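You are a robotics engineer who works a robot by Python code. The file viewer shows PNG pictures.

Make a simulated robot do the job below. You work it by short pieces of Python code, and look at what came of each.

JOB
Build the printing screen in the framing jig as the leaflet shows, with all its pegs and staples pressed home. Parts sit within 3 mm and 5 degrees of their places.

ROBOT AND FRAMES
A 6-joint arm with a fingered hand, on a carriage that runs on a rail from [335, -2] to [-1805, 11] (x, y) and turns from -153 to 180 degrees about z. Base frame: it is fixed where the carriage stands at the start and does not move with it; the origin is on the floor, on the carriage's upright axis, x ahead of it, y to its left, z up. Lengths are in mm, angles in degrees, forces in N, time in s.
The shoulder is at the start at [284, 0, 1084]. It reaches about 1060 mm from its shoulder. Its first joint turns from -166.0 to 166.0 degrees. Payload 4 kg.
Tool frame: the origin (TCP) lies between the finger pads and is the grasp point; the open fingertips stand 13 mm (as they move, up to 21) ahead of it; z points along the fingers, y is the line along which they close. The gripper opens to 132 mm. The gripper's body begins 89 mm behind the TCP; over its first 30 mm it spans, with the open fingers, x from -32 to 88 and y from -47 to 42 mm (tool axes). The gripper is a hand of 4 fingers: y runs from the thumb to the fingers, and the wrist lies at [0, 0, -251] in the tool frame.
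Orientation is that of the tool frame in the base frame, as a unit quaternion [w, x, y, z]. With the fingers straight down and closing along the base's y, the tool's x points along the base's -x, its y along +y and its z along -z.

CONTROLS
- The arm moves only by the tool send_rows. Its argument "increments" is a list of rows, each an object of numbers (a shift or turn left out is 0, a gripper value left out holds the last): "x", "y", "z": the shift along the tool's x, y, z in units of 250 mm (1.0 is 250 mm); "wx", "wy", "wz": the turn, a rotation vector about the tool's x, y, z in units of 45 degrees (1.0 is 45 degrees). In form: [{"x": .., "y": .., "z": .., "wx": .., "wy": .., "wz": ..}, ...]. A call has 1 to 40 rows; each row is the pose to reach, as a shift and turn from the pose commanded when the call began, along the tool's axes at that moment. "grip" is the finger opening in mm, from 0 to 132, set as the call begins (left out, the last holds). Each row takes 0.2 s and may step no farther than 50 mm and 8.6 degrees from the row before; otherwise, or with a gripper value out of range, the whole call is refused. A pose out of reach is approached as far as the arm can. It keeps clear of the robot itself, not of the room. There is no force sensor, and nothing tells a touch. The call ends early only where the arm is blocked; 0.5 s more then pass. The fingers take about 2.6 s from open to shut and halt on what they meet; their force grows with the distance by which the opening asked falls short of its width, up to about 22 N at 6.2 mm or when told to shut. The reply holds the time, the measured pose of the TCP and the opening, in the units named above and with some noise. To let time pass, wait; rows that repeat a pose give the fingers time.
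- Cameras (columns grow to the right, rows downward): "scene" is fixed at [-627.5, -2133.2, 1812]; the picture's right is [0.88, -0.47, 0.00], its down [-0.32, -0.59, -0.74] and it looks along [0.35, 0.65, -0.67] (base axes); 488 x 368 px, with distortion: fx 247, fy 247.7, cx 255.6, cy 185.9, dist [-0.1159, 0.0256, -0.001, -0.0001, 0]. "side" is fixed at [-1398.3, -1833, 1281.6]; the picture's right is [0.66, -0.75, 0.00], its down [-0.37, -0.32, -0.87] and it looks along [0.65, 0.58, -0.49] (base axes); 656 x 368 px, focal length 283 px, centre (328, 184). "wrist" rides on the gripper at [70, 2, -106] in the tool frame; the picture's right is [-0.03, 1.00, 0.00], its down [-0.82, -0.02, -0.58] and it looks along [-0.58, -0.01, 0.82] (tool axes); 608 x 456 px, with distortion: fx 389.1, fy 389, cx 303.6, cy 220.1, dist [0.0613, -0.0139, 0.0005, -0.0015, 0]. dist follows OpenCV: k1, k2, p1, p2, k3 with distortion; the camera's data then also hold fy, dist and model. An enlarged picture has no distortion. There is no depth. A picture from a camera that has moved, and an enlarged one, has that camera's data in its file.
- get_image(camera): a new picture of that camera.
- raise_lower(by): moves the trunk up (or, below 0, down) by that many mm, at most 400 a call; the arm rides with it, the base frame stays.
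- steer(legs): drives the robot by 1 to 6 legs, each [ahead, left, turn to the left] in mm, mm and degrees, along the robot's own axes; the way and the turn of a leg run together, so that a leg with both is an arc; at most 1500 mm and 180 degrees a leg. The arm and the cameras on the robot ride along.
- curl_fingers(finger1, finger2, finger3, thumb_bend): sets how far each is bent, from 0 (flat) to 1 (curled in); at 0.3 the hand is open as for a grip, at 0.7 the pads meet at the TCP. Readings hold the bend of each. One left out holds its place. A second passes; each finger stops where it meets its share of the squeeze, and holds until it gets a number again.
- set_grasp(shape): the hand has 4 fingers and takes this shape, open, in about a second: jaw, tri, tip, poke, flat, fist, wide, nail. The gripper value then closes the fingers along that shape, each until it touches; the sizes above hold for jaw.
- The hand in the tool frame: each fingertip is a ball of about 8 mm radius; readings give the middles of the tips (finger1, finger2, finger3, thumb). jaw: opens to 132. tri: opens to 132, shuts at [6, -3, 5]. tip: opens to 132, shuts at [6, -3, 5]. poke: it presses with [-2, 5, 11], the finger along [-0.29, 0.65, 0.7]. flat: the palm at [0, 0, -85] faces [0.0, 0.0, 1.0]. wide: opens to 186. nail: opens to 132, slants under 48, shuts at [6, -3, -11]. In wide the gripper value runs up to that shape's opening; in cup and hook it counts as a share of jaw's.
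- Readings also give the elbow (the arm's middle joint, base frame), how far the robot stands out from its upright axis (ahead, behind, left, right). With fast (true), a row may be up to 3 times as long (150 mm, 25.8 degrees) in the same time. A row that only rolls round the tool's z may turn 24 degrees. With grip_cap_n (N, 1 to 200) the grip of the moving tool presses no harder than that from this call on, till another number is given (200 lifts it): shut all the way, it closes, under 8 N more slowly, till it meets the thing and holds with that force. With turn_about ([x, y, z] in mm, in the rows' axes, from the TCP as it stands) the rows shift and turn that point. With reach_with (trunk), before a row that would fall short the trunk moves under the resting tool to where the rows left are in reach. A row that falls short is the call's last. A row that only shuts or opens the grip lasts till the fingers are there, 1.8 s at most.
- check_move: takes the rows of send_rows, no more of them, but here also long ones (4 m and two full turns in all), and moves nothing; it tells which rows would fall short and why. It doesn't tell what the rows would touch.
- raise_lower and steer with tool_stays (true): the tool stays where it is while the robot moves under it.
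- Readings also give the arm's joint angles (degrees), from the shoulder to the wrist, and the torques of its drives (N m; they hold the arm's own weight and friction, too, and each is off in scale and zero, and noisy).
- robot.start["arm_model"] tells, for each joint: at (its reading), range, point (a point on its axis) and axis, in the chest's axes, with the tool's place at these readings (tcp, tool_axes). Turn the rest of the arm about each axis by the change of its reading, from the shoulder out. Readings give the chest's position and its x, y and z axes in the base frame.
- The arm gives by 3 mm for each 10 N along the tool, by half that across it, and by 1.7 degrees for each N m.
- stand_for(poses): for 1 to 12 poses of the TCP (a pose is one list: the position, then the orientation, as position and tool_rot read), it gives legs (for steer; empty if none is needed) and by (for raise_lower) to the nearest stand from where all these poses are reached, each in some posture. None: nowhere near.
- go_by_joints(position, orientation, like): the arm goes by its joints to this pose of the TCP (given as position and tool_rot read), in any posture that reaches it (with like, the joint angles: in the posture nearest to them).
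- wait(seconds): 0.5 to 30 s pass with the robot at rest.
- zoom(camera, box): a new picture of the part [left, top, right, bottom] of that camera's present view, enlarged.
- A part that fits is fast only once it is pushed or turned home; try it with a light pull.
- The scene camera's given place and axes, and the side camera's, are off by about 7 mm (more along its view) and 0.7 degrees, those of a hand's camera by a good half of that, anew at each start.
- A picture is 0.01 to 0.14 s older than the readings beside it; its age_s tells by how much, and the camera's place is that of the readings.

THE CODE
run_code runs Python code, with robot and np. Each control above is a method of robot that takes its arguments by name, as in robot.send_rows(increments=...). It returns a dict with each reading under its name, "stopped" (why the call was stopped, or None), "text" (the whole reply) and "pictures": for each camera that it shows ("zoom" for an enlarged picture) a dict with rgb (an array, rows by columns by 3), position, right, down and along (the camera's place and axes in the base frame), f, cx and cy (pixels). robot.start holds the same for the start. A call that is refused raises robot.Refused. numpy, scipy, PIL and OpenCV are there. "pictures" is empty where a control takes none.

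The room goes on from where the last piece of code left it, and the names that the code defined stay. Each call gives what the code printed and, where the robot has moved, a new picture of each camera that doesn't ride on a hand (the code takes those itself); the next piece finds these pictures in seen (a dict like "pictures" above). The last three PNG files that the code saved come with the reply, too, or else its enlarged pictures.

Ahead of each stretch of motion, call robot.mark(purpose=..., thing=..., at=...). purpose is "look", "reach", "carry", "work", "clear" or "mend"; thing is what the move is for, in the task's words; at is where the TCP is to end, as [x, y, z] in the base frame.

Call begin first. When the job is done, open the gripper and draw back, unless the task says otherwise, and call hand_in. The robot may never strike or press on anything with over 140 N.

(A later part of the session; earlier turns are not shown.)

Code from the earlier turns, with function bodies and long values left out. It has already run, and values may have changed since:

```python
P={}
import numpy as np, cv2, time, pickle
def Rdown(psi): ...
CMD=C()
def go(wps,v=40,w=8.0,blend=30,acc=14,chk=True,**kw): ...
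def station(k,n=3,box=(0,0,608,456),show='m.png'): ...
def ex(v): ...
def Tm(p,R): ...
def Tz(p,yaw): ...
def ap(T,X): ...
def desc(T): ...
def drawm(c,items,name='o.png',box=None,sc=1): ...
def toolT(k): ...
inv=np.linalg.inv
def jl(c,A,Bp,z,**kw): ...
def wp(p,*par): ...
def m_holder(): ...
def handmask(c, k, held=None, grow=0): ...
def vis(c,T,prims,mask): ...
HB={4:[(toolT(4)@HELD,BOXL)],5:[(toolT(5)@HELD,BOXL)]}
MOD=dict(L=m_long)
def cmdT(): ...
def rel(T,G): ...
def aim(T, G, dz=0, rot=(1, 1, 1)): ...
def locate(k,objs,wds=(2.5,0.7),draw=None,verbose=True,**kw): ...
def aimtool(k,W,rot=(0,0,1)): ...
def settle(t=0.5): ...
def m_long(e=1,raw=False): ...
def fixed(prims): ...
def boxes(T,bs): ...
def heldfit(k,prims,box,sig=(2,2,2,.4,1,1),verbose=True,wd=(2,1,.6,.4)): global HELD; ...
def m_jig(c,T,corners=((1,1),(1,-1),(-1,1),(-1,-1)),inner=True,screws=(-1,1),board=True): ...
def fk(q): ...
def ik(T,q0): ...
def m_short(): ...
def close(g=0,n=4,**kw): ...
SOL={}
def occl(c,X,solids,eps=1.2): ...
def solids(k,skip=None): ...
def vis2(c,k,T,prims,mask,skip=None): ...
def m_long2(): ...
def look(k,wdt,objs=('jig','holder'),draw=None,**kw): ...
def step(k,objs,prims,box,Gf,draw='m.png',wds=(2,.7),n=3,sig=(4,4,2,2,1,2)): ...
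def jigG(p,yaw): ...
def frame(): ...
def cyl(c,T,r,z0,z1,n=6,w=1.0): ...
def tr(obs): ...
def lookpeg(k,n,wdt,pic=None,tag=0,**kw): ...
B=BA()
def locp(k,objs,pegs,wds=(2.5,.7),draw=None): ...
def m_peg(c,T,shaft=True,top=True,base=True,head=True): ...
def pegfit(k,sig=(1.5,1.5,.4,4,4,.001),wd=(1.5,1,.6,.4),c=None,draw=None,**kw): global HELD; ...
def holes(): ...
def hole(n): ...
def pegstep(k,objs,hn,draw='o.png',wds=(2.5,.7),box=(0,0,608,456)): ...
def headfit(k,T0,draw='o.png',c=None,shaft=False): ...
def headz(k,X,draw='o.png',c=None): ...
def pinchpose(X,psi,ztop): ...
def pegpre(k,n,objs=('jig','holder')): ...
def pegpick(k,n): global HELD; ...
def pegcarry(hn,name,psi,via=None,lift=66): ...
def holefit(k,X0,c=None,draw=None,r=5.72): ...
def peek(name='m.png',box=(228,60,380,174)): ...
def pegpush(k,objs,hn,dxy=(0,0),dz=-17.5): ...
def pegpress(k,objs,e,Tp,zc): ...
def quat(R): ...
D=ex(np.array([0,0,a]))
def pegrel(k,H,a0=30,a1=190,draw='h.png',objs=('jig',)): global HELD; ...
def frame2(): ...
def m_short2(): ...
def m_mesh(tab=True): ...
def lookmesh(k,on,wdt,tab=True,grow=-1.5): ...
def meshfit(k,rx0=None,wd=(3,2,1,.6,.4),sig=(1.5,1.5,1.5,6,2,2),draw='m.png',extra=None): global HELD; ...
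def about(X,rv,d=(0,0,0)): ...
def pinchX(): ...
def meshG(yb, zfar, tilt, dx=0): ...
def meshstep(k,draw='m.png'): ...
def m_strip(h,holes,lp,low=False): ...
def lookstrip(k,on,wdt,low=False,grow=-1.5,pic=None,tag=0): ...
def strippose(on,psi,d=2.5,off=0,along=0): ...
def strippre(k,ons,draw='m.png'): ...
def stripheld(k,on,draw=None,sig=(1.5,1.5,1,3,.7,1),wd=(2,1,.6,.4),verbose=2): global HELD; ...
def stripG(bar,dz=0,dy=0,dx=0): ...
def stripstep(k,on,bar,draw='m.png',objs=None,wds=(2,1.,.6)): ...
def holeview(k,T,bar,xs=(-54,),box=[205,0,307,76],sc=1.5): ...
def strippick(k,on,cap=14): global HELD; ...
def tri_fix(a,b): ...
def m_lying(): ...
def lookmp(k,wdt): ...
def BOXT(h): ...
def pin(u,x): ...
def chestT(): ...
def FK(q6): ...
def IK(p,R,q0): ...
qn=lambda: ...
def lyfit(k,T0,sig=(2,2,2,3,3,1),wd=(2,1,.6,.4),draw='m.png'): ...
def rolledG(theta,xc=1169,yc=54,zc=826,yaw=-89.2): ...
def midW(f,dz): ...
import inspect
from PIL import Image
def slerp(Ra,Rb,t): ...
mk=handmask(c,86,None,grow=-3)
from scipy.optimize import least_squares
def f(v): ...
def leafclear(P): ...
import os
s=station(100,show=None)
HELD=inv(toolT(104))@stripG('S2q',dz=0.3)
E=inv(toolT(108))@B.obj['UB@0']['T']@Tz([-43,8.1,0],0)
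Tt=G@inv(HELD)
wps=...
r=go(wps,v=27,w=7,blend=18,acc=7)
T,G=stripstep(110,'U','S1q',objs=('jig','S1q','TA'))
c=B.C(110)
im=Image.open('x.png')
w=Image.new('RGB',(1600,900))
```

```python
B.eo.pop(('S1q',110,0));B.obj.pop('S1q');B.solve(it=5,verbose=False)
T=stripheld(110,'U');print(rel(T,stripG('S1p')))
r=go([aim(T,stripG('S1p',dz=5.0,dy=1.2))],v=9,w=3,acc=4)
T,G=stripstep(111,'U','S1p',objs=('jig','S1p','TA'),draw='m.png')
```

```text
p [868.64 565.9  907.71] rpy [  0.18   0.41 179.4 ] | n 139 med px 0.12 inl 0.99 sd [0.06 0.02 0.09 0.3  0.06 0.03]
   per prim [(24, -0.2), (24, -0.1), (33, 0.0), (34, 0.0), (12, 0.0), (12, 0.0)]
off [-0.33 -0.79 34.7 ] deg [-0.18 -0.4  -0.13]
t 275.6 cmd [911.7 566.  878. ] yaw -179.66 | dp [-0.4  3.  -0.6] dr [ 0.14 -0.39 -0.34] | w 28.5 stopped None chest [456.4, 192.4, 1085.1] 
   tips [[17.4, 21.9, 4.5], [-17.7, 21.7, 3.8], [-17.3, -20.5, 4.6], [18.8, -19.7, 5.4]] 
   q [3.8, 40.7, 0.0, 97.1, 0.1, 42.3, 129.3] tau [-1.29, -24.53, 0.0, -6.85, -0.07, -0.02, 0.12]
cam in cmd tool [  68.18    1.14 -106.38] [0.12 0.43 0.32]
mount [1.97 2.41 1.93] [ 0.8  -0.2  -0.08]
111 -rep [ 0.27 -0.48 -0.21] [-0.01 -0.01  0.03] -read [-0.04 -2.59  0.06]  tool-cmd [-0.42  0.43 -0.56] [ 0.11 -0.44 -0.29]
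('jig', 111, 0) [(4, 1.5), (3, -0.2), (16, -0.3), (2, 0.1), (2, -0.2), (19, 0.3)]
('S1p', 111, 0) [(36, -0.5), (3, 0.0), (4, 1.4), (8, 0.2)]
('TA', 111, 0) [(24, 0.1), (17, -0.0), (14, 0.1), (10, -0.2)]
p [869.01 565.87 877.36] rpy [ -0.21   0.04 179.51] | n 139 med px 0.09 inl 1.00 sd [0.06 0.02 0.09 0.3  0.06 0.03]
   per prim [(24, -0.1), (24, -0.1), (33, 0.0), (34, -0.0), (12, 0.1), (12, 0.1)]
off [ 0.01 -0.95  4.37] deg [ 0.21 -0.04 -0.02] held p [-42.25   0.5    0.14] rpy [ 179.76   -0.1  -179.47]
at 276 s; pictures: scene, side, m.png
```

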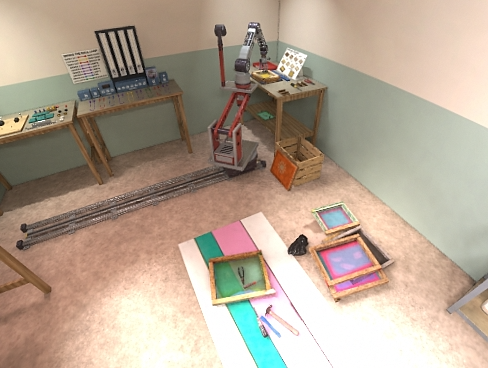

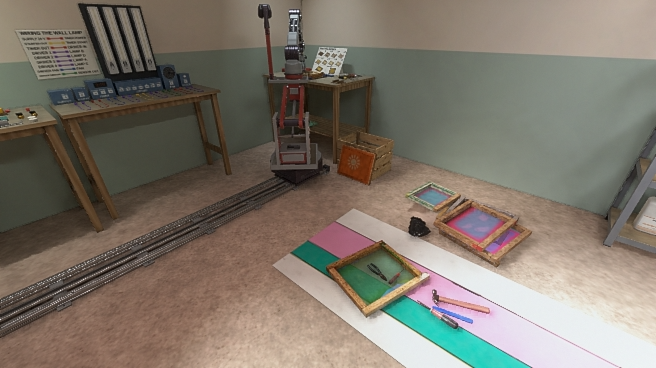

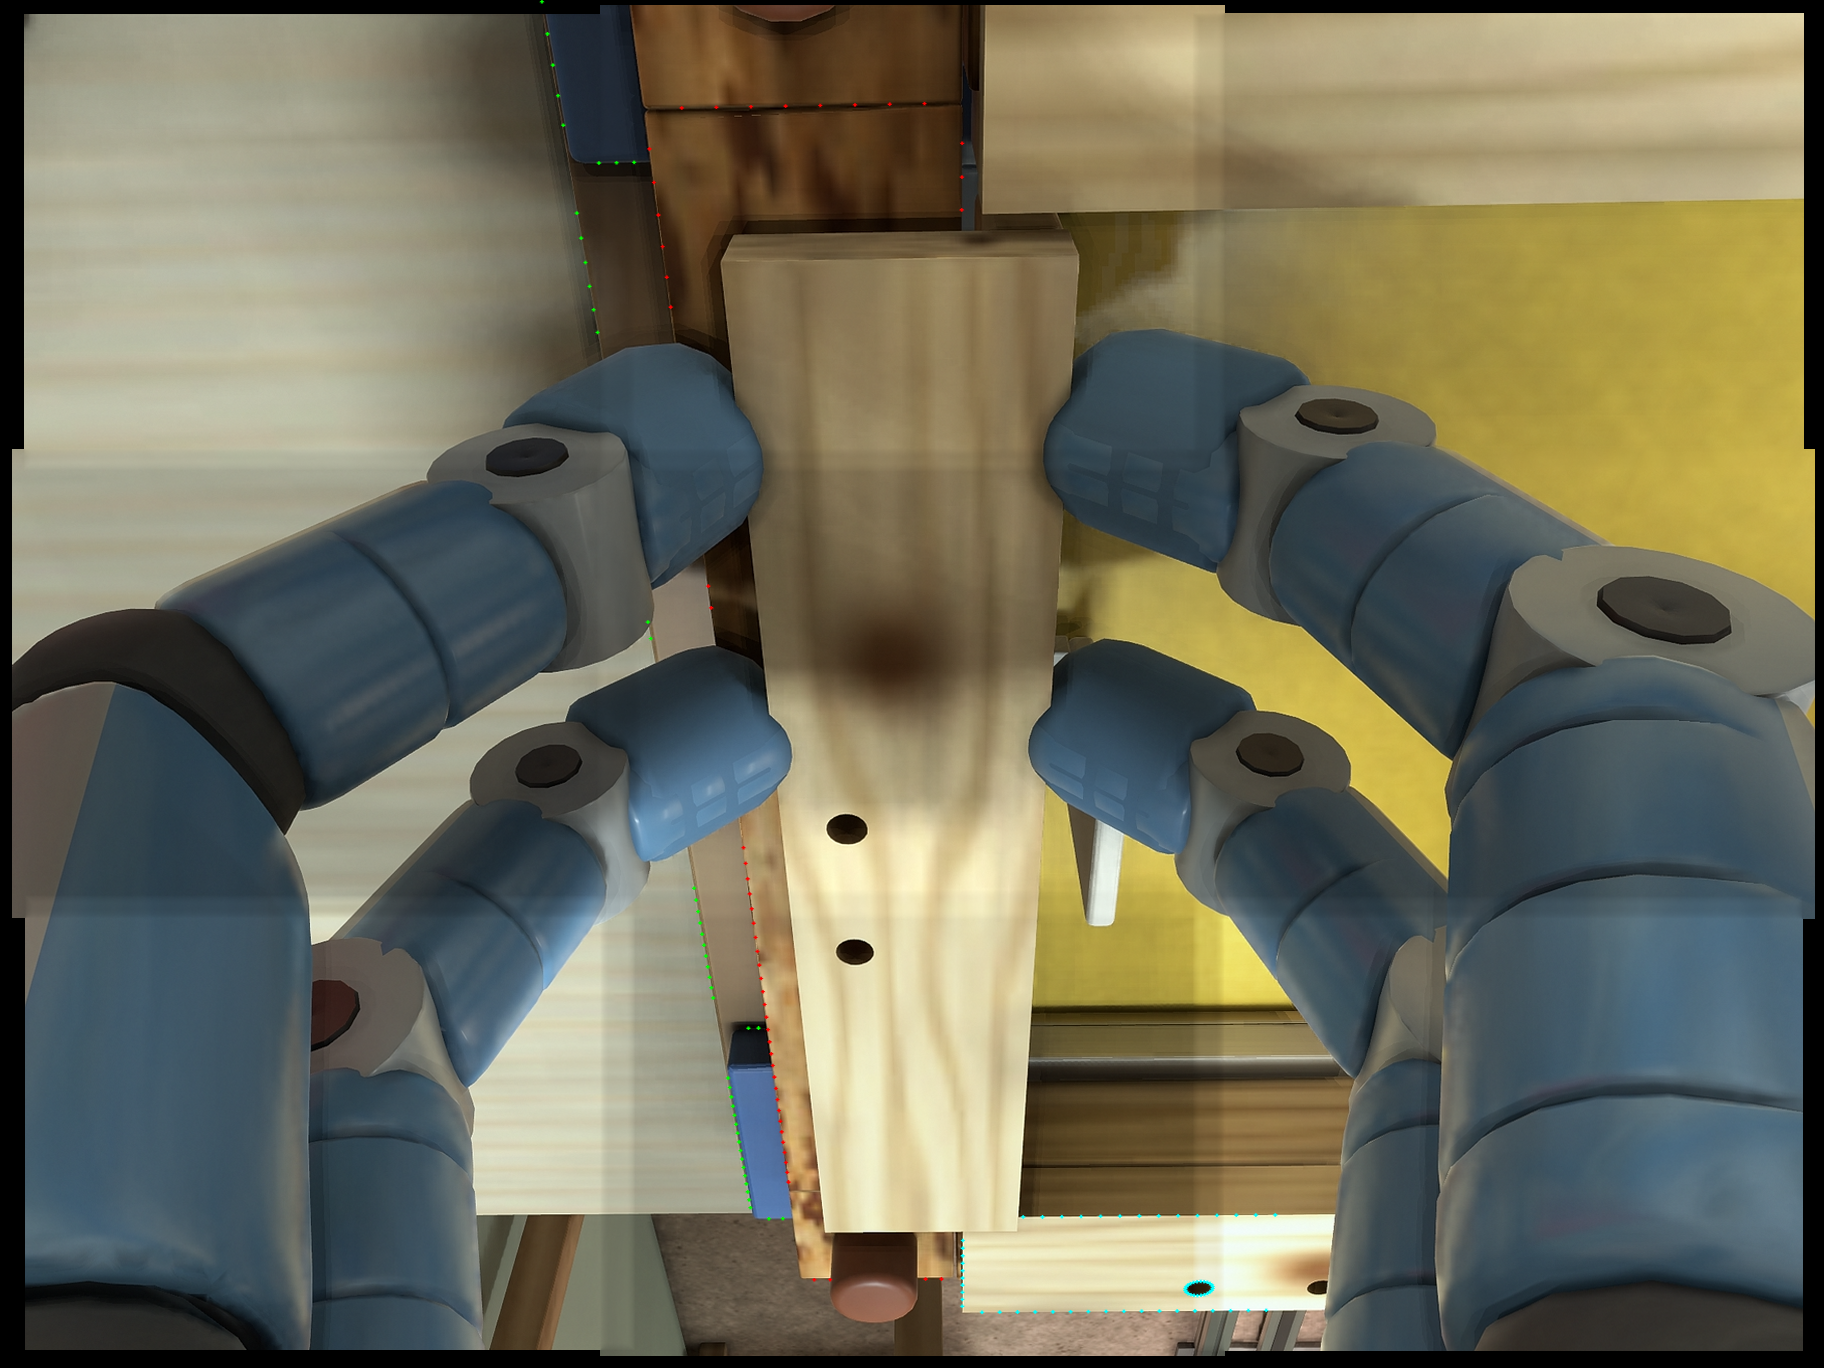

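```python
r=go([(CMD.p+[0.0,1.0,-0.9],CMD.R)],v=4,w=3,acc=4)
T,G=stripstep(112,'U','S1p',objs=('jig','S1p','TA'),draw='x.png');os.remove('x.png')
Image.fromarray(B.C(112).rgb[::4,::4].astype(np.uint8)).save('m.png')
```

```text
t 276.1 cmd [911.7 567.  877.1] yaw -179.66 | dp [ 1.1  0.1 -0.4] dr [ 0.14 -0.39 -0.34] | w 28.5 stopped None chest [456.4, 192.4, 1085.1] 
   tips [[17.4, 21.9, 4.5], [-17.7, 21.7, 3.8], [-17.3, -20.5, 4.6], [18.8, -19.7, 5.4]] 
   q [3.8, 40.8, 0.0, 96.8, 0.1, 42.4, 129.2] tau [-0.57, -24.94, -0.07, -7.26, -0.02, 0.15, 0.03]
cam in cmd tool [  69.47    2.75 -106.39] [0.15 0.43 0.24]
mount [1.96 2.41 1.94] [ 0.8  -0.19 -0.08]
112 -rep [0.25 0.52 0.32] [-0.   -0.   -0.01] -read [-0.28 -0.28  0.41]  tool-cmd [ 0.84 -0.15 -0.01] [ 0.15 -0.43 -0.24]
('jig', 112, 0) [(5, 0.4), (3, -0.2), (16, -0.3), (2, -0.0), (2, 0.3), (20, 0.2)]
('S1p', 112, 0) [(37, -0.3), (3, 0.1), (4, 1.2), (8, 0.2)]
('TA', 112, 0) [(24, 0.2), (17, -0.1), (14, 0.1), (11, -0.1)]
p [870.27 566.25 877.03] rpy [ -0.18   0.03 179.56] | n 139 med px 0.07 inl 1.00 sd [0.06 0.02 0.09 0.3  0.06 0.03]
   per prim [(24, -0.1), (24, -0.1), (33, 0.0), (34, -0.0), (12, 0.1), (12, 0.0)]
off [ 1.25 -0.61  4.06] deg [ 0.18 -0.03 -0.  ] held p [-42.25   0.5    0.14] rpy [ 179.83   -0.1  -179.47]
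at 276 s; pictures: scene, side, m.png
```

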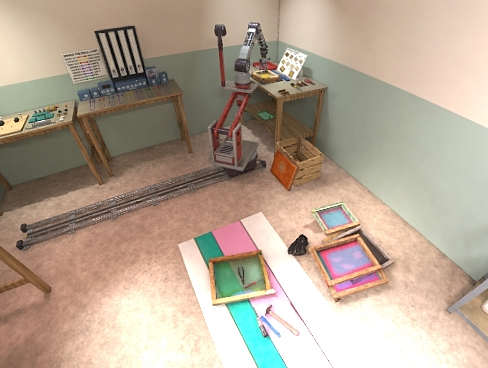

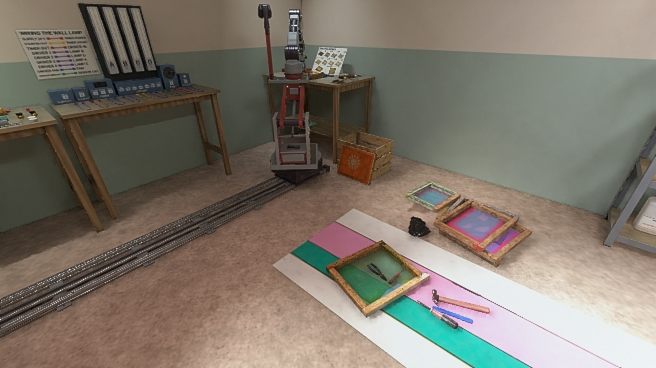

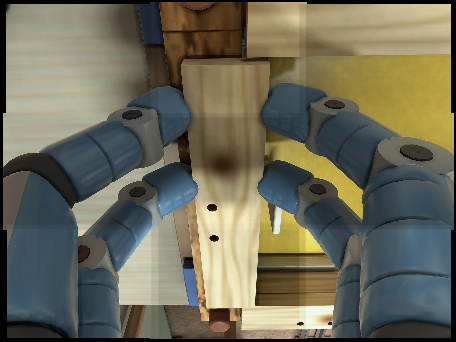

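```python
r=go([(CMD.p+[-0.9,0.8,-0.2],CMD.R)],v=4,w=3,acc=4)
T,G=stripstep(113,'U','S1p',objs=('jig','S1p','TA'),draw='x.png');os.remove('x.png')
Image.fromarray(B.C(113).rgb[::4,::4].astype(np.uint8)).save('m.png')
```

```text
t 276.4 cmd [910.8 567.8 876.9] yaw -179.66 | dp [ 0.  -1.  -0.3] dr [ 0.14 -0.39 -0.34] | w 28.5 stopped None chest [456.3, 192.4, 1085.1] 
   tips [[17.4, 21.9, 4.5], [-17.7, 21.7, 3.8], [-17.3, -20.5, 4.6], [18.8, -19.7, 5.4]] 
   q [3.7, 40.8, 0.0, 97.0, 0.1, 42.3, 129.3] tau [-0.9, -25.2, 0.23, -6.76, -0.07, -0.02, 0.11]
cam in cmd tool [  69.26    2.85 -107.99] [0.06 0.44 0.39]
mount [1.94 2.4  1.93] [ 0.8  -0.19 -0.08]
113 -rep [ 0.32  0.28 -1.02] [ 0.04 -0.04  0.11] -read [0.77 0.41 0.51]  tool-cmd [ 0.79 -0.56  0.19] [ 0.09 -0.48 -0.28]
('jig', 113, 0) [(5, 0.8), (3, -0.1), (16, -0.4), (2, 0.2), (2, -0.1), (21, 0.2)]
('S1p', 113, 0) [(36, -0.3), (3, 0.5), (4, 1.2), (8, -0.3)]
('TA', 113, 0) [(24, 0.2), (16, 0.0), (14, -0.0), (10, 0.1)]
p [869.34 566.69 876.99] rpy [ -0.1    0.08 179.53] | n 139 med px 0.08 inl 1.00 sd [0.06 0.02 0.09 0.3  0.06 0.03]
   per prim [(24, -0.1), (24, -0.1), (33, 0.0), (34, -0.0), (12, 0.1), (12, 0.0)]
off [ 0.33 -0.18  4.01] deg [ 0.1  -0.08 -0.03] held p [-42.24   0.48   0.14] rpy [ 179.85   -0.1  -179.47]
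at 276 s; pictures: scene, side, m.png
```

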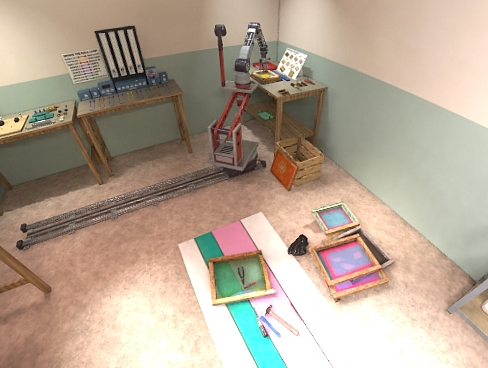

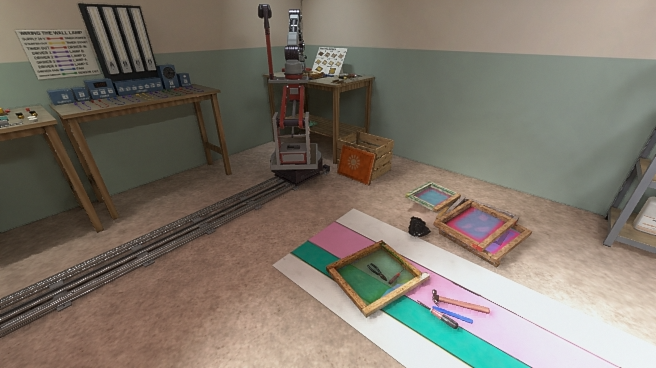

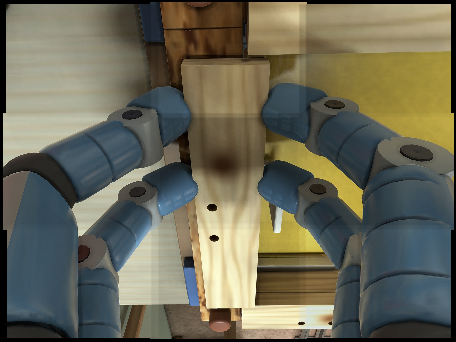

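```python
robot.mark(purpose="clear",thing="second short strip",at=[float(x) for x in np.round(CMD.p)])
r=close(38,n=2)
HELD=inv(toolT(113))@stripG('S1p',dz=0.3)
T,G=stripstep(114,'U','S1p',objs=('jig','S1p','TA'),draw='x.png');os.remove('x.png')
T=stripheld(114,'U',draw='m.png',verbose=False)
```

```text
t 277.8 cmd [910.8 567.8 876.9] yaw -179.66 | dp [ 0.1 -1.1 -0.2] dr [ 0.14 -0.39 -0.34] | w 38.6 stopped None chest [456.3, 192.4, 1085.1] 
   tips [[17.9, 26.5, 4.9], [-18.6, 27.0, 5.0], [-17.5, -25.5, 5.0], [18.6, -26.3, 4.5]] 
   q [3.7, 40.8, 0.0, 96.9, 0.1, 42.4, 129.3] tau [-0.73, -24.71, 0.25, -6.86, -0.03, 0.03, 0.06]
cam in cmd tool [  69.36    2.95 -108.19] [0.07 0.41 0.38]
mount [1.93 2.39 1.93] [ 0.8  -0.19 -0.08]
114 -rep [ 0.24  0.35 -1.06] [ 0.04 -0.04  0.1 ] -read [0.66 0.5  0.59]  tool-cmd [ 0.77 -0.57  0.37] [ 0.1  -0.46 -0.28]
('jig', 114, 0) [(5, 0.7), (3, -0.1), (16, -0.5), (2, 0.2), (2, 0.0), (21, 0.2)]
('S1p', 114, 0) [(40, -0.3), (3, 0.5), (4, 1.0), (8, -0.5)]
('TA', 114, 0) [(24, 0.2), (17, 0.0), (17, -0.0), (12, 0.1)]
p [869.82 566.94 873.06] rpy [ -0.09   0.02 179.54] | n 159 med px 0.10 inl 1.00 sd [0.05 0.02 0.08 0.3  0.05 0.02]
   per prim [(24, -0.1), (24, -0.1), (44, 0.0), (43, -0.0), (12, -0.0), (12, 0.1)]
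off [0.82 0.07 0.08] deg [ 0.09 -0.01 -0.02] held p [-41.73   0.22   4.26] rpy [ 179.87   -0.07 -179.48]
at 278 s; pictures: scene, side, m.png
```

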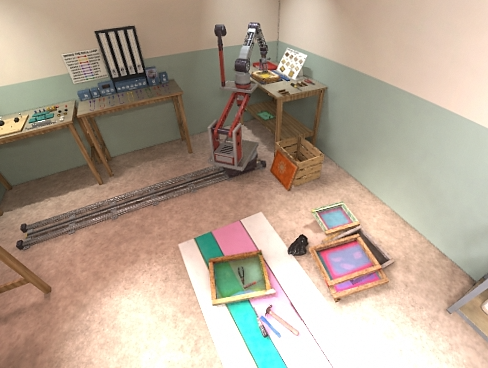

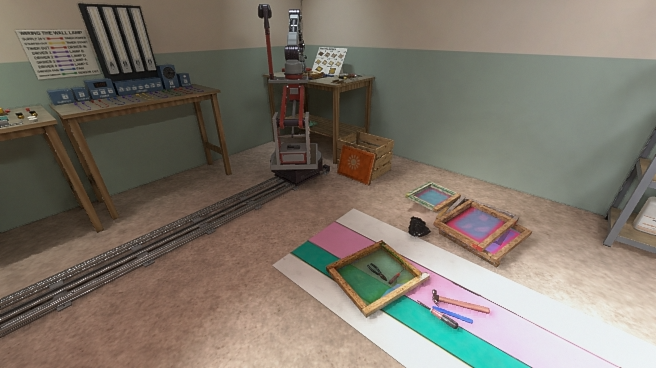

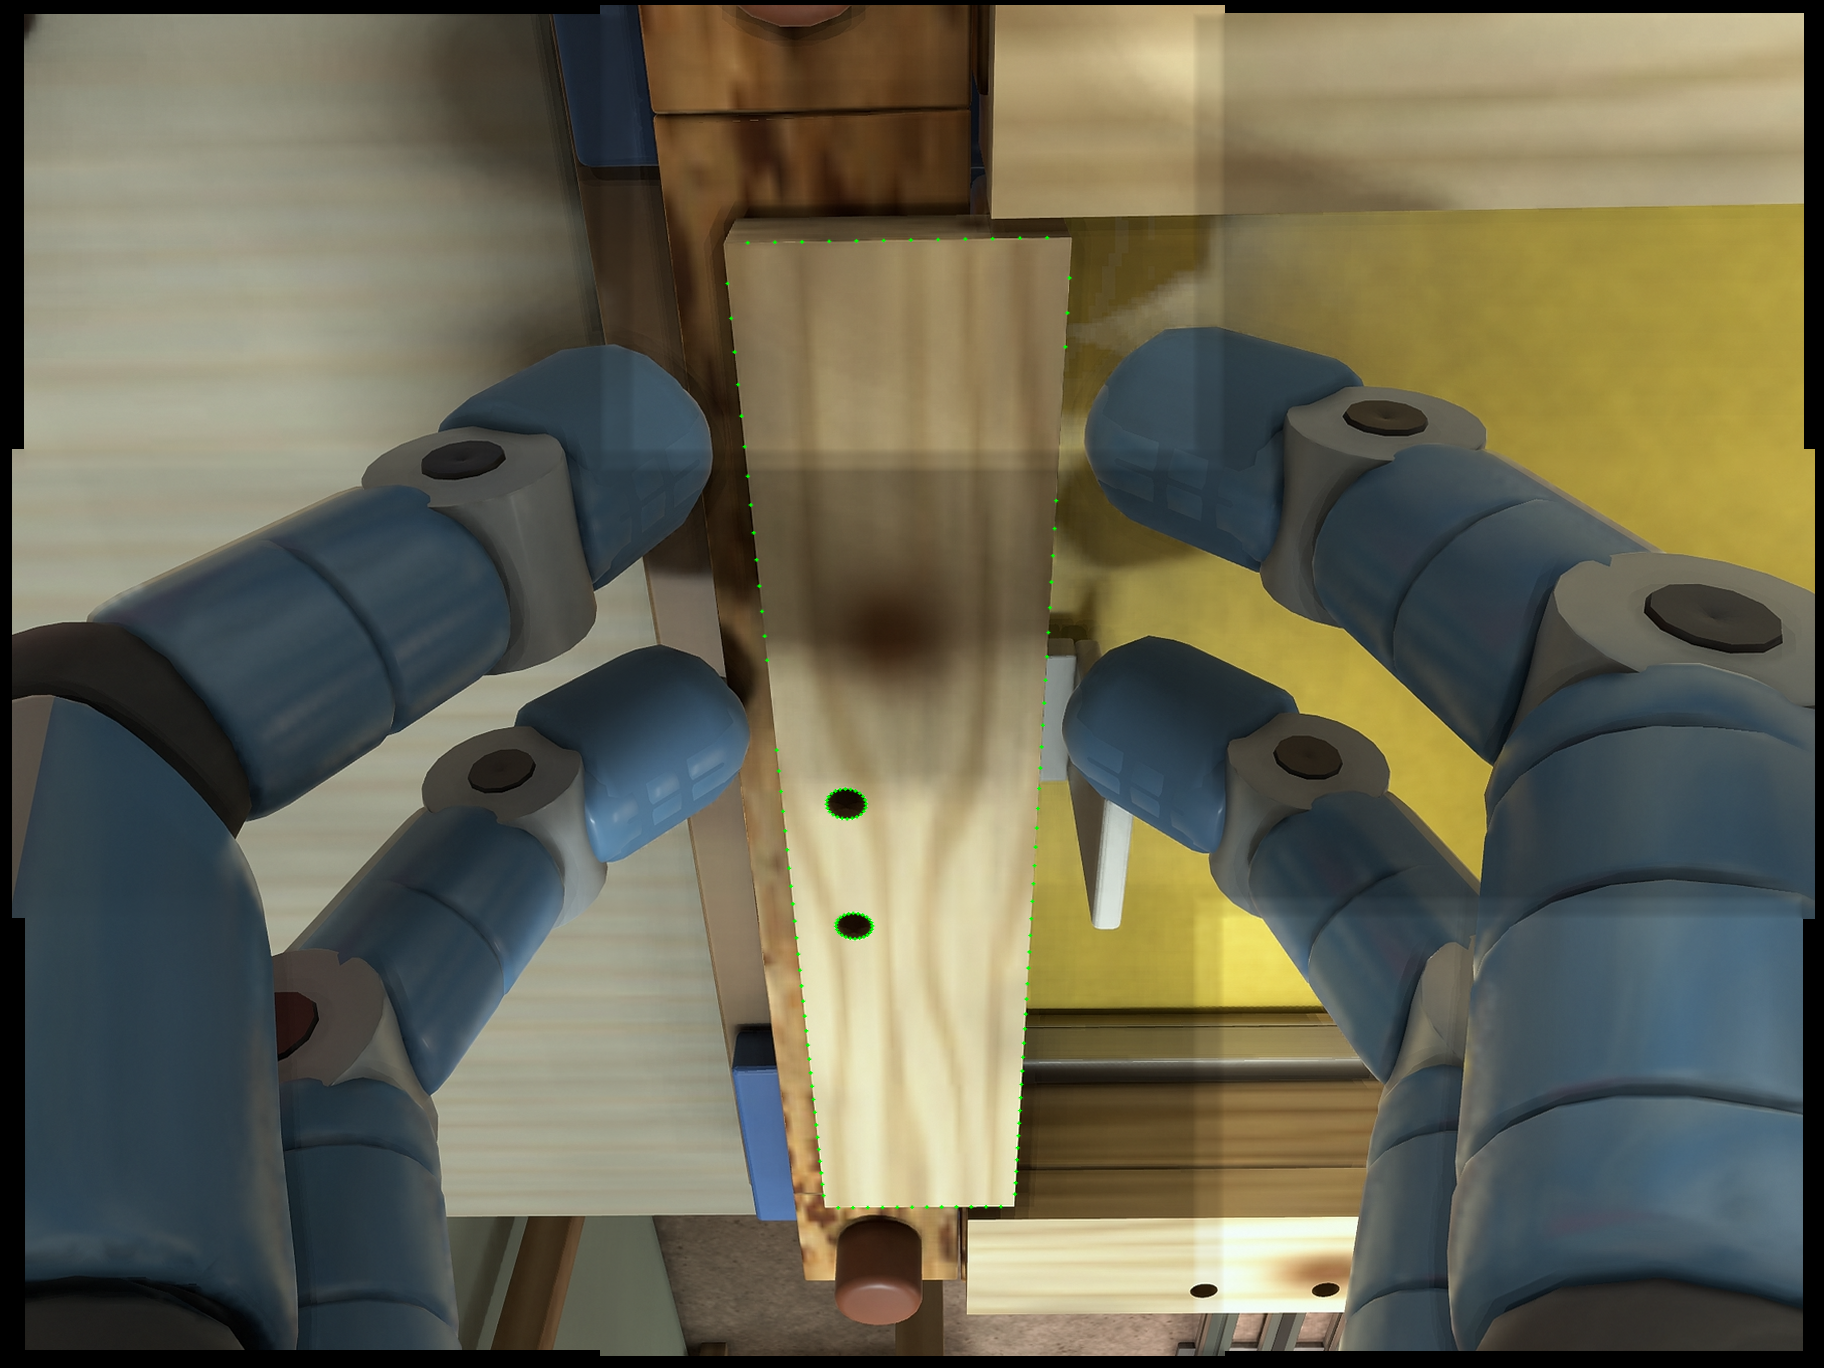

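```python
B.obj['UB']=dict(T=T.copy(),lev=('bartop',21.2,0.4));SOL['UB']=(BOXT(79.5),114,1e9);HB.pop(114,None)
for wdt in (1,.6): lookstrip(114,'UB',wdt);B.solve(it=4,verbose=False)
print(desc(B.obj['holder']['T']))
ys=[258,298,338,378,418,458]
for k in sorted(B.cam):
    try: c=B.C(k)
    except Exception as e: continue
    U=c.proj(np.array([[1063.5,y,850] for y in ys]))
    d=np.linalg.norm(np.array([[1063.5,y,850] for y in ys])-c.p,axis=1)
    H,W=c.rgb.shape[:2]
    fw=(np.array([[1063.5,y,850] for y in ys])-c.p)@c.R[:,2] if c.R.shape==(3,3) else d
    v=[(y,int(dd)) for y,u,dd in zip(ys,U,d) if 0<u[0]<W and 0<u[1]<H and dd<300]
    if v: print(k,np.round(c.p),v)
```

```text
p [1063.24  438.26  836.94] rpy [ 0.01 -0.02 -0.36]
3 [802. 234. 990.] [(258, 297)]
5 [ 968.  372. 1034.] [(418, 212), (458, 224)]
6 [971. 372. 976.] [(418, 162), (458, 177)]
7 [972. 372. 964.] [(418, 152), (458, 169)]
8 [816. 174. 979.] [(258, 291)]
27 [801. 307. 989.] [(298, 296), (338, 298)]
28 [800. 307. 978.] [(258, 296), (298, 292), (338, 294)]
31 [ 970.  565. 1021.] [(418, 243), (458, 221)]
32 [981. 561. 966.] [(458, 175)]
33 [982. 562. 967.] [(458, 176)]
34 [ 925.  579. 1013.] [(418, 268), (458, 246)]
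36 [926. 577. 988.] [(458, 228)]
37 [ 925.  576. 1008.] [(418, 262), (458, 240)]
38 [926. 577. 994.] [(458, 231)]
39 [927. 577. 994.] [(458, 231)]
40 [1098.  647.  967.] [(418, 259), (458, 224)]
45 [1103.  568.  967.] [(338, 261), (378, 226), (418, 194), (458, 165)]
46 [1103.  566.  966.] [(338, 258), (378, 224), (418, 191), (458, 163)]
48 [ 976.  353. 1014.] [(258, 208), (298, 193)]
49 [ 974.  353. 1009.] [(258, 206), (298, 190)]
50 [975. 352. 993.] [(258, 192), (298, 176), (338, 168)]
51 [1015.  677.  967.] [(418, 288), (458, 253)]
63 [ 820.  323. 1014.] [(298, 294), (338, 293), (378, 298)]
64 [ 821.  325. 1005.] [(258, 295), (298, 289), (338, 288), (378, 292)]
65 [821. 325. 998.] [(258, 292), (298, 285), (338, 284), (378, 289), (418, 298)]
66 [820. 344. 978.] [(258, 288), (298, 278), (338, 275), (378, 277), (418, 284), (458, 297)]
79 [ 960.  372. 1003.] [(418, 190), (458, 204)]
82 [1195.   88. 1010.] [(258, 268)]
91 [ 964.  505. 1014.] [(298, 282), (338, 254), (378, 229), (418, 210), (458, 197)]
92 [ 966.  504. 1002.] [(298, 273), (338, 245), (378, 219), (418, 199), (458, 185)]
93 [967. 504. 983.] [(258, 296), (298, 264), (338, 234), (378, 207), (418, 186), (458, 171)]
at 278 s; pictures: none, as the robot has not moved
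```

```python
def stcrop(k,y,hw=130,sc=2):
    c=B.C(k);u=c.proj(np.array([[1063.4,y,848.]]))[0];x0,y0=int(u[0]-hw),int(u[1]-hw)
    return Image.fromarray(c.rgb.astype(np.uint8)).crop((x0,y0,x0+2*hw,y0+2*hw)).resize((2*hw*sc,2*hw*sc),Image.BICUBIC),(x0,y0)
lst=[(45,458),(45,418),(46,378),(48,298),(50,298),(91,458),(7,458),(32,458),(79,458)]
w=Image.new('RGB',(520*3,520*3))
for i,(k,y) in enumerate(lst):
    im,o=stcrop(k,y);w.paste(im,(520*(i%3),520*(i//3)));print(k,y,o)
w.save('m.png')
```

```text
45 458 (516, 699)
45 418 (554, 887)
46 378 (582, 1031)
48 298 (1412, 176)
50 298 (1483, 242)
91 458 (1496, 150)
7 458 (62, 589)
32 458 (-25, 550)
79 458 (132, 451)
at 278 s; pictures: m.png
```

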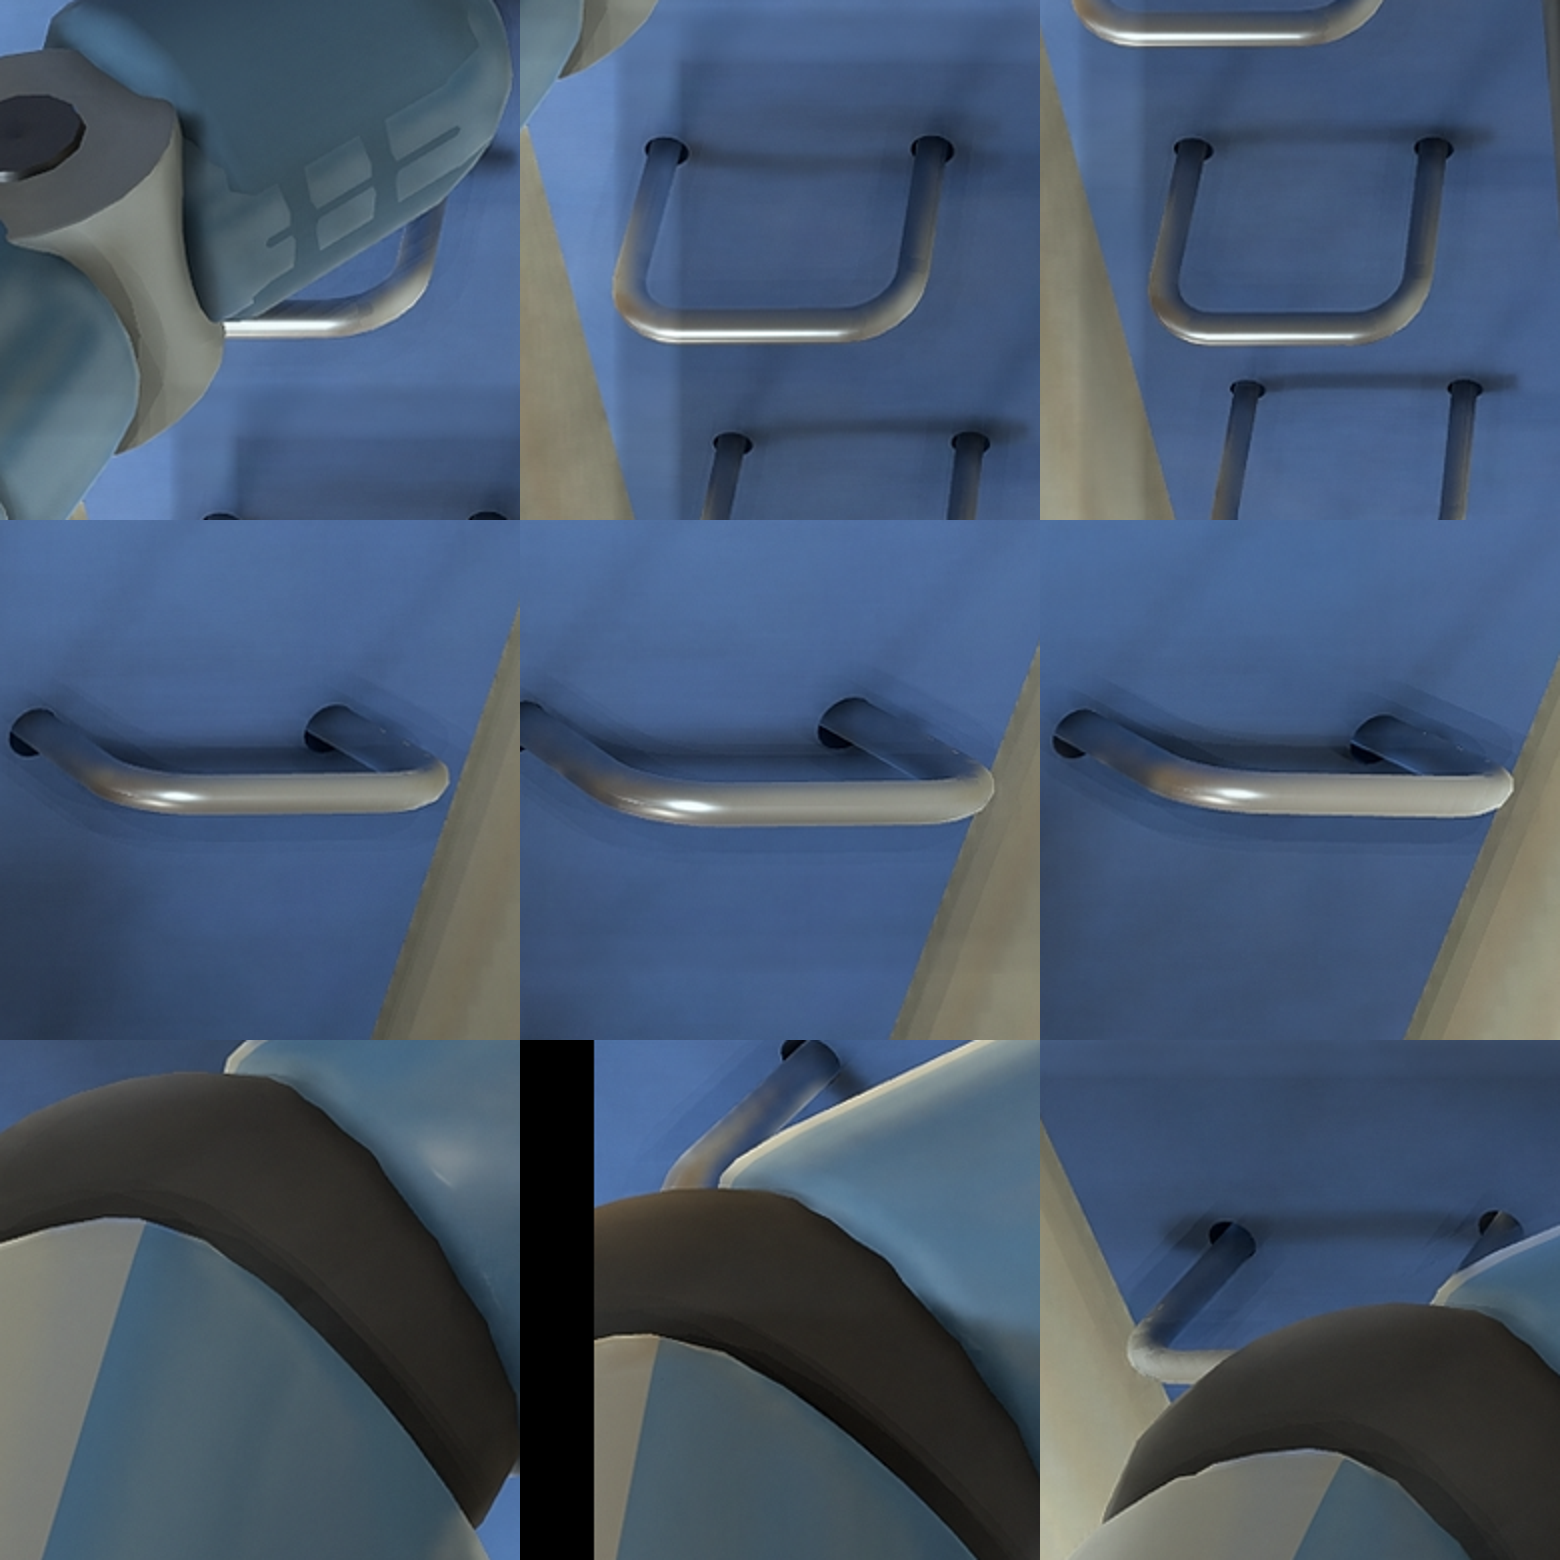

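```python
from scipy.ndimage import map_coordinates, gaussian_filter, gaussian_filter1d
def stline(a=11,rc=4.5,L=20,step=1.0):
    C=[];Tn=[]
    zs=np.linspace(-L+.5,-rc,max(2,int((L-4.5)/step)))
    for z in zs: C.append((-a,0,z));Tn.append((0,0,1))
    for t in np.radians(np.linspace(15,75,5)): C.append((-a+rc-rc*np.cos(t),0,-rc+rc*np.sin(t)));Tn.append((np.sin(t),0,np.cos(t)))
    for x in np.linspace(-a+rc,a-rc,int(13/step)): C.append((x,0,0));Tn.append((1,0,0))
    for t in np.radians(np.linspace(75,15,5)): C.append((a-rc+rc*np.cos(t),0,-rc+rc*np.sin(t)));Tn.append((np.sin(t),0,-np.cos(t)))
    for z in zs[::-1]: C.append((a,0,z));Tn.append((0,0,-1))
    return np.array(C,float),np.array(Tn,float)
def stsil(c,T,C,Tn,r):
    X=ap(T,C);t=Tn@T[:3,:3].T;v=X-c.p;n=np.cross(t,v);s=np.linalg.norm(n,axis=1)/np.linalg.norm(v,axis=1);n/=np.linalg.norm(n,axis=1)[:,None]
    E=np.r_[X+r*n,X-r*n];U=c.proj(E)[:,:2];U0=c.proj(np.r_[X,X])[:,:2];N=U-U0;px=np.linalg.norm(N,axis=1);return U,N/px[:,None],px/r,np.r_[s,s]
def smooth(c):
    if not hasattr(c,'_sm'): c._sm=[gaussian_filter(c.rgb[...,i].astype(float),0.7) for i in range(3)]
    return c._sm
def edges(c,U,N,w):
    sm=smooth(c);W=float(np.max(w));s=np.arange(-W-2,W+2.01,.25);Pp=U[:,None,:]+s[None,:,None]*N[:,None,:]
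    g=np.sqrt(sum(np.gradient(map_coordinates(im,[Pp[...,1],Pp[...,0]],order=1,mode='nearest'),.25,axis=1)**2 for im in sm))
    g=gaussian_filter1d(g,2,axis=1);sc=g*np.exp(-.5*(s[None]/np.reshape(w,(-1,1)))**2*1.5)*(np.abs(s[None])<=np.reshape(w,(-1,1))+.3)
    i=np.clip(sc.argmax(1),1,len(s)-2);j=np.arange(len(U))
    for _ in range(6): i=np.clip(i+(g[j,i+1]>g[j,i])*1-((g[j,i-1]>g[j,i])&(g[j,i-1]>g[j,i+1]))*1,1,len(s)-2)
    d=(g[j,i-1]-g[j,i+1])/(2*(g[j,i-1]-2*g[j,i]+g[j,i+1])-1e-9)
    return U+(s[i]+.25*np.clip(d,-1,1))[:,None]*N,g[j,i]
ST=dict(a=11,rc=4.5,r=1.4,L=30)
def stfit(views,T0,L=19,sig=(3,3,3,5,5,5),wd=(1.5,1,.6,.4),shape=False,draw=None,keep=None,gmin=2.0,verbose=True):
    # views: list of (cam, mask or None); mask True = hidden
    x=np.r_[np.zeros(6),ST['a'],ST['rc'],ST['r']];x0=x.copy()
    sg=np.r_[sig[:3],np.radians(sig[3:]),(.5,1.5,.3) if shape else (1e-4,)*3]
    mkT=lambda x:Tm(T0[:3,3]+T0[:3,:3]@x[:3],T0[:3,:3]@ex(x[3:6]))
    for w in wd:
        obs=[]
        for c,mk in views:
            C,Tn=stline(x[6],x[7],L);U,N,px,s=stsil(c,mkT(x),C,Tn,x[8]);H,W=c.rgb.shape[:2]
            ok=(U[:,0]>12)&(U[:,0]<W-12)&(U[:,1]>12)&(U[:,1]<H-12)&(s>.15)
            if mk is not None: ok&=~mk[np.clip(U[:,1].astype(int),0,H-1),np.clip(U[:,0].astype(int),0,W-1)]
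            if keep is not None: ok&=keep(c,np.r_[C,C],U)
            # drop points hidden by or merging with another stretch of the wire
            Uc=c.proj(ap(mkT(x),C))[:,:2];D=np.linalg.norm(U[:,None]-Uc[None],axis=2);idx=np.r_[np.arange(len(C)),np.arange(len(C))]
            far=np.abs(idx[:,None]-np.arange(len(C))[None])>5;dep=np.linalg.norm(ap(mkT(x),C)-c.p,axis=1)
            ok&=~((D<(px*x[8])[:,None]+2)&far&(dep[None]<dep[idx][:,None])).any(1)
            E,g=edges(c,U,N,w*px);ok&=g>gmin;obs.append((c,E,N,ok,px))
        def f(x):
            C,Tn=stline(x[6],x[7],L);res=[]
            for c,E,N,ok,px in obs:
                U=stsil(c,mkT(x),C,Tn,x[8])[0];res.append((((U-E)*N).sum(1)/px)[ok]/0.05)
            e=np.concatenate(res);s_=max(w*4,1.5);return np.r_[np.sign(e)*s_*np.sqrt(np.log1p((e/s_)**2)),(x-x0)/sg]
        sol=least_squares(f,x,x_scale=np.minimum(sg,np.r_[1,1,1,.02,.02,.02,1,1,1]));x=sol.x
    T=mkT(x);e=sol.fun[:-9]*.05;sd=np.sqrt(np.diag(np.linalg.inv(sol.jac.T@sol.jac)));sd[3:6]=np.degrees(sd[3:6])
    if verbose: print(desc(T),'shape',x[6:].round(2),'n',len(e),'med',np.median(abs(e)).round(3),'sd',sd[:6].round(2))
    if draw:
        ims=[]
        for c,E,N,ok,px in obs:
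            C,Tn=stline(x[6],x[7],L);U=stsil(c,T,C,Tn,x[8])[0];lo=U.min(0)-40;hi=U.max(0)+40;m=(lo+hi)/2;h=max(hi-lo)/2;sc=520/(2*h)
            M=np.array([[sc,0,260-sc*m[0]],[0,sc,260-sc*m[1]]]);im=cv2.warpAffine(c.rgb.astype(np.uint8),M,(520,520),flags=cv2.INTER_CUBIC)
            for u,o in zip(U,ok):
                q=(M@np.r_[u,1])*16;cv2.circle(im,(int(q[0]),int(q[1])),20,(0,255,0) if o else (255,0,0),-1,cv2.LINE_AA,4)
            ims.append(im)
        if isinstance(draw,list): draw+=ims
        else: Image.fromarray(np.hstack(ims)).save(draw)
    return T,x[6:]
import cv2
c=B.C(45);mk=handmask(c,45,None,grow=-1.5);print(mk.dtype,mk.shape,mk.mean(),mk[10,900],mk[1000,100])
```

```text
Traceback (most recent call last):
  File "code196", line 63, in <module>
    c=B.C(45);mk=handmask(c,45,None,grow=-1.5);print(mk.dtype,mk.shape,mk.mean(),mk[10,900],mk[1000,100])
KeyError: 45
at 278 s; pictures: none, as the robot has not moved
```

```python
c=B.C(91);mk=handmask(c,91,None,grow=-1.5);print(mk.dtype,mk.shape,mk.mean(),mk[10,900],mk[1000,100])
TH=B.obj['holder']['T']
def st0(i,h=21): return TH@Tz([0,-180+40*i,h],0)
D=[]
for ks,i in (((45,46),4),((45,46),3),((48,49,50),1)):
    T,sh=stfit([(B.C(k),None) for k in ks],st0(i),L=19,wd=(3,2,1,.6,.4,.3),shape=True,draw=D);print(desc(inv(TH)@T))
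Image.fromarray(np.vstack([np.hstack(D[0:3]),np.hstack([D[3],D[4],D[6]])])).save('m.png')
```

```text
Traceback (most recent call last):
  File "code197", line 1, in <module>
    c=B.C(91);mk=handmask(c,91,None,grow=-1.5);print(mk.dtype,mk.shape,mk.mean(),mk[10,900],mk[1000,100])
KeyError: 91
at 278 s; pictures: none, as the robot has not moved
```

```python
import types
def names(code):
    s=set(code.co_names)
    for k in code.co_consts:
        if isinstance(k,types.CodeType): s|=names(k)
    return s
fs={n:f for n,f in globals().items() if isinstance(f,types.FunctionType) and f.__globals__ is globals()}
for cn,cl in list(globals().items()):
    if isinstance(cl,type) and cn in ('Cam',type(B).__name__):
        for n,f in vars(cl).items():
            if isinstance(f,types.FunctionType): fs[cn+'.'+n]=f
for nm in ('ST','edges','smooth','stline','stsil','stfit','slerp','f','X','U','leafclear','stcrop','off','E','w','ys'):
    print(nm,[n for n,f in fs.items() if nm in names(f.__code__)])
print(names(station.__code__));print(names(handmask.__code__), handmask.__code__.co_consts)
print([a for a in vars(B)], B.cam[114].keys())
```

```text
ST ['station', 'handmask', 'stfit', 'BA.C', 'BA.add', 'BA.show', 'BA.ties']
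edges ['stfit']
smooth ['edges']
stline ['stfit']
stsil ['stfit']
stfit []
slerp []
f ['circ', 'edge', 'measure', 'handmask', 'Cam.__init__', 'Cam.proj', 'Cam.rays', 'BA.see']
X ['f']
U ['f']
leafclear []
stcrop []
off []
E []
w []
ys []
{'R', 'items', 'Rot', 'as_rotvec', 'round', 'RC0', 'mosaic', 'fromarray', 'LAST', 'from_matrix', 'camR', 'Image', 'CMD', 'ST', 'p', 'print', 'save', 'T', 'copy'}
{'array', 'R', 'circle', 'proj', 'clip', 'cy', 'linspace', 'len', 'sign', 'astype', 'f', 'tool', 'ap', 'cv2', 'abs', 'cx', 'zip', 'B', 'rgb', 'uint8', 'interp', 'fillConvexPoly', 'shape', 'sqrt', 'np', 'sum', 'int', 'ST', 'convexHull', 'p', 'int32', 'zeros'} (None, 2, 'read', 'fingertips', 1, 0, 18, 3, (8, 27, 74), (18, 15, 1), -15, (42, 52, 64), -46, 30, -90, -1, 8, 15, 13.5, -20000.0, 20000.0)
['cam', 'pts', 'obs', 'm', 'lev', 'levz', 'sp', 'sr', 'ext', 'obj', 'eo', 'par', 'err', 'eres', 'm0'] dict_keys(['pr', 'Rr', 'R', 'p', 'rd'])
at 278 s; pictures: none, as the robot has not moved
```

```python
STP=ST
import gc
cands=[o for o in gc.get_objects() if isinstance(o,dict) and 45 in o and 91 in o]
print([(len(o),type(o[45]), list(o[45].keys()) if isinstance(o[45],dict) else None) for o in cands])
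print(type(s),{k:type(v) for k,v in s.items()} if isinstance(s,dict) else None)
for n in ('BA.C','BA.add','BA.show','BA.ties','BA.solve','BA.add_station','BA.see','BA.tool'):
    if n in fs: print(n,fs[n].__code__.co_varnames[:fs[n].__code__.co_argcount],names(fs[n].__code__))
print([n for n in fs if n.startswith('BA.')]);print([n for n,f in fs.items() if 'ties' in names(f.__code__)])
print(os.getcwd(),len(os.listdir('.')),os.listdir('.')[:10])
print(type(P),list(P.keys())[-10:])
```

```text
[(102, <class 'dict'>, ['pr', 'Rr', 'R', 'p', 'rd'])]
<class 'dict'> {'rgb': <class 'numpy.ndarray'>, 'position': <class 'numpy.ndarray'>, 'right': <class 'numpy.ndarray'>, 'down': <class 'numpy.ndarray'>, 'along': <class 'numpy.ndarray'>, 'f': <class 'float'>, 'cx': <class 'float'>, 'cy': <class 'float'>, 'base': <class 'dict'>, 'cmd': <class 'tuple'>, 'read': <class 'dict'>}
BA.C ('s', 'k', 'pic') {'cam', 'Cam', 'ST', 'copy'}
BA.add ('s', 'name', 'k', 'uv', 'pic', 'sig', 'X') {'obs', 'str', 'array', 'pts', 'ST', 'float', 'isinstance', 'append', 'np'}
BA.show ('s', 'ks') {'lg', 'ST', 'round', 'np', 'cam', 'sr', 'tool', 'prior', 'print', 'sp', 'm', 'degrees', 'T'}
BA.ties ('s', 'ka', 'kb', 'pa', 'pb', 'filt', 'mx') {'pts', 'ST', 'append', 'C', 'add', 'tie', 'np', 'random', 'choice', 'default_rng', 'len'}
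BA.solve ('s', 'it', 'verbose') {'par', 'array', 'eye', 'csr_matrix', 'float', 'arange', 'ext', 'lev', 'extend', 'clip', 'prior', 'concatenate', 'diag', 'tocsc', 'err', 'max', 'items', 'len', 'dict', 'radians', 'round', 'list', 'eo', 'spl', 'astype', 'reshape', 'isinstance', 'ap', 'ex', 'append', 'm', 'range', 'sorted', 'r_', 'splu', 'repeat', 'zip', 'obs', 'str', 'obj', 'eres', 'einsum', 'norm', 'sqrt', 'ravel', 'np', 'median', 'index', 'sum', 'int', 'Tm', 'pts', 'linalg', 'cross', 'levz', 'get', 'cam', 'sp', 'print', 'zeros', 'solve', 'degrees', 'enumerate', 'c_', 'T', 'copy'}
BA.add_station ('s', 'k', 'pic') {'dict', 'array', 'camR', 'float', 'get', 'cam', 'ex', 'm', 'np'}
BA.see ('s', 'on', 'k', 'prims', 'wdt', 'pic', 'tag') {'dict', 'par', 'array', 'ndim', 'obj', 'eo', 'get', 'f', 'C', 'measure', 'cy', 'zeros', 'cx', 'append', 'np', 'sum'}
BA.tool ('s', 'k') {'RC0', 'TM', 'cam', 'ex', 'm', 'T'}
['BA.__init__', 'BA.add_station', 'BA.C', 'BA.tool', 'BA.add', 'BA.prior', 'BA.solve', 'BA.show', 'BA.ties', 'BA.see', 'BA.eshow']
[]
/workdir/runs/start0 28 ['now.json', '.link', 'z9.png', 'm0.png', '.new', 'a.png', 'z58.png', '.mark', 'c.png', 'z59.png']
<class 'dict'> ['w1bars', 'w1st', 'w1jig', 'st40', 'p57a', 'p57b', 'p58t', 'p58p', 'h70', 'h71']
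at 278 s; pictures: none, as the robot has not moved
```

```python
ST={114:s}
src=inspect.getsource(stfit) if False else None
import types
def _rebind(fn):
    co=fn.__code__
    def rep(co): return co.replace(co_names=tuple('STP' if n=='ST' else n for n in co.co_names),co_consts=tuple(rep(k) if isinstance(k,types.CodeType) else k for k in co.co_consts))
    return types.FunctionType(rep(co),globals(),fn.__name__,fn.__defaults__,fn.__closure__)
stfit=_rebind(stfit)
sheet=Image.open('m.png');print(sheet.size)
offs=[(45,(516,699)),(45,(554,887)),(46,(582,1031)),(48,(1412,176)),(50,(1483,242)),(91,(1496,150))]
for i,(k,o) in enumerate(offs):
    if k not in ST: ST[k]=dict(s,rgb=np.zeros_like(s['rgb']))
    ST[k]['rgb'][o[1]:o[1]+260,o[0]:o[0]+260]=np.array(sheet.crop((520*(i%3),520*(i//3),520*(i%3)+520,520*(i//3)+520)).resize((260,260),Image.LANCZOS))
TH=B.obj['holder']['T']
def st0(i,h=21): return TH@Tz([0,-180+40*i,h],0)
DR=[]
for ks,i in (((45,),4),((46,),3),((48,50),1),((91,),5)):
    T,sh=stfit([(B.C(k),None) for k in ks],st0(i),L=19,sig=(1,.5,3,1,1,1),wd=(3,2,1,.6,.4,.3),shape=True,draw=DR);print(desc(inv(TH)@T))
Image.fromarray(np.vstack([np.hstack(DR[0:2]),np.hstack([DR[2],DR[4]])])).save('a.png')
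```

```text
(1560, 1560)
p [1061.71  418.4   854.61] rpy [ 0.45 -0.35 -6.  ] shape [10.81  1.45  0.  ] n 102 med 0.059 sd [0.13 0.49 0.37 0.88 0.19 0.25]
p [ -1.4  -19.87  17.67] rpy [ 0.44 -0.33 -5.64]
p [1062.64  378.28  856.48] rpy [ 0.34 -0.62 -3.53] shape [10.92  2.58  1.26] n 92 med 0.037 sd [0.11 0.49 0.29 0.9  0.18 0.3 ]
p [ -0.22 -59.98  19.54] rpy [ 0.33 -0.6  -3.17]
p [1061.22  298.94  853.32] rpy [-3.16  0.86 -4.85] shape [ 9.4  -5.31  1.05] n 149 med 0.097 sd [0.37 0.23 0.66 0.44 0.76 0.22]
p [  -1.14 -139.33   16.4 ] rpy [-3.16  0.88 -4.48]
p [1065.98  460.27  862.74] rpy [-9.9   5.25  4.9 ] shape [ 8.71 10.57  0.  ] n 98 med 0.061 sd [0.71 0.3  1.03 0.29 0.9  0.4 ]
p [ 2.61 22.03 25.8 ] rpy [-9.9   5.27  5.26]
Traceback (most recent call last):
  File "code200", line 19, in <module>
    Image.fromarray(np.vstack([np.hstack(DR[0:2]),np.hstack([DR[2],DR[4]])])).save('a.png')
                               ~~~~~~~~~^^^^^^^^^
ValueError: need at least one array to concatenate
at 278 s; pictures: none, as the robot has not moved
```

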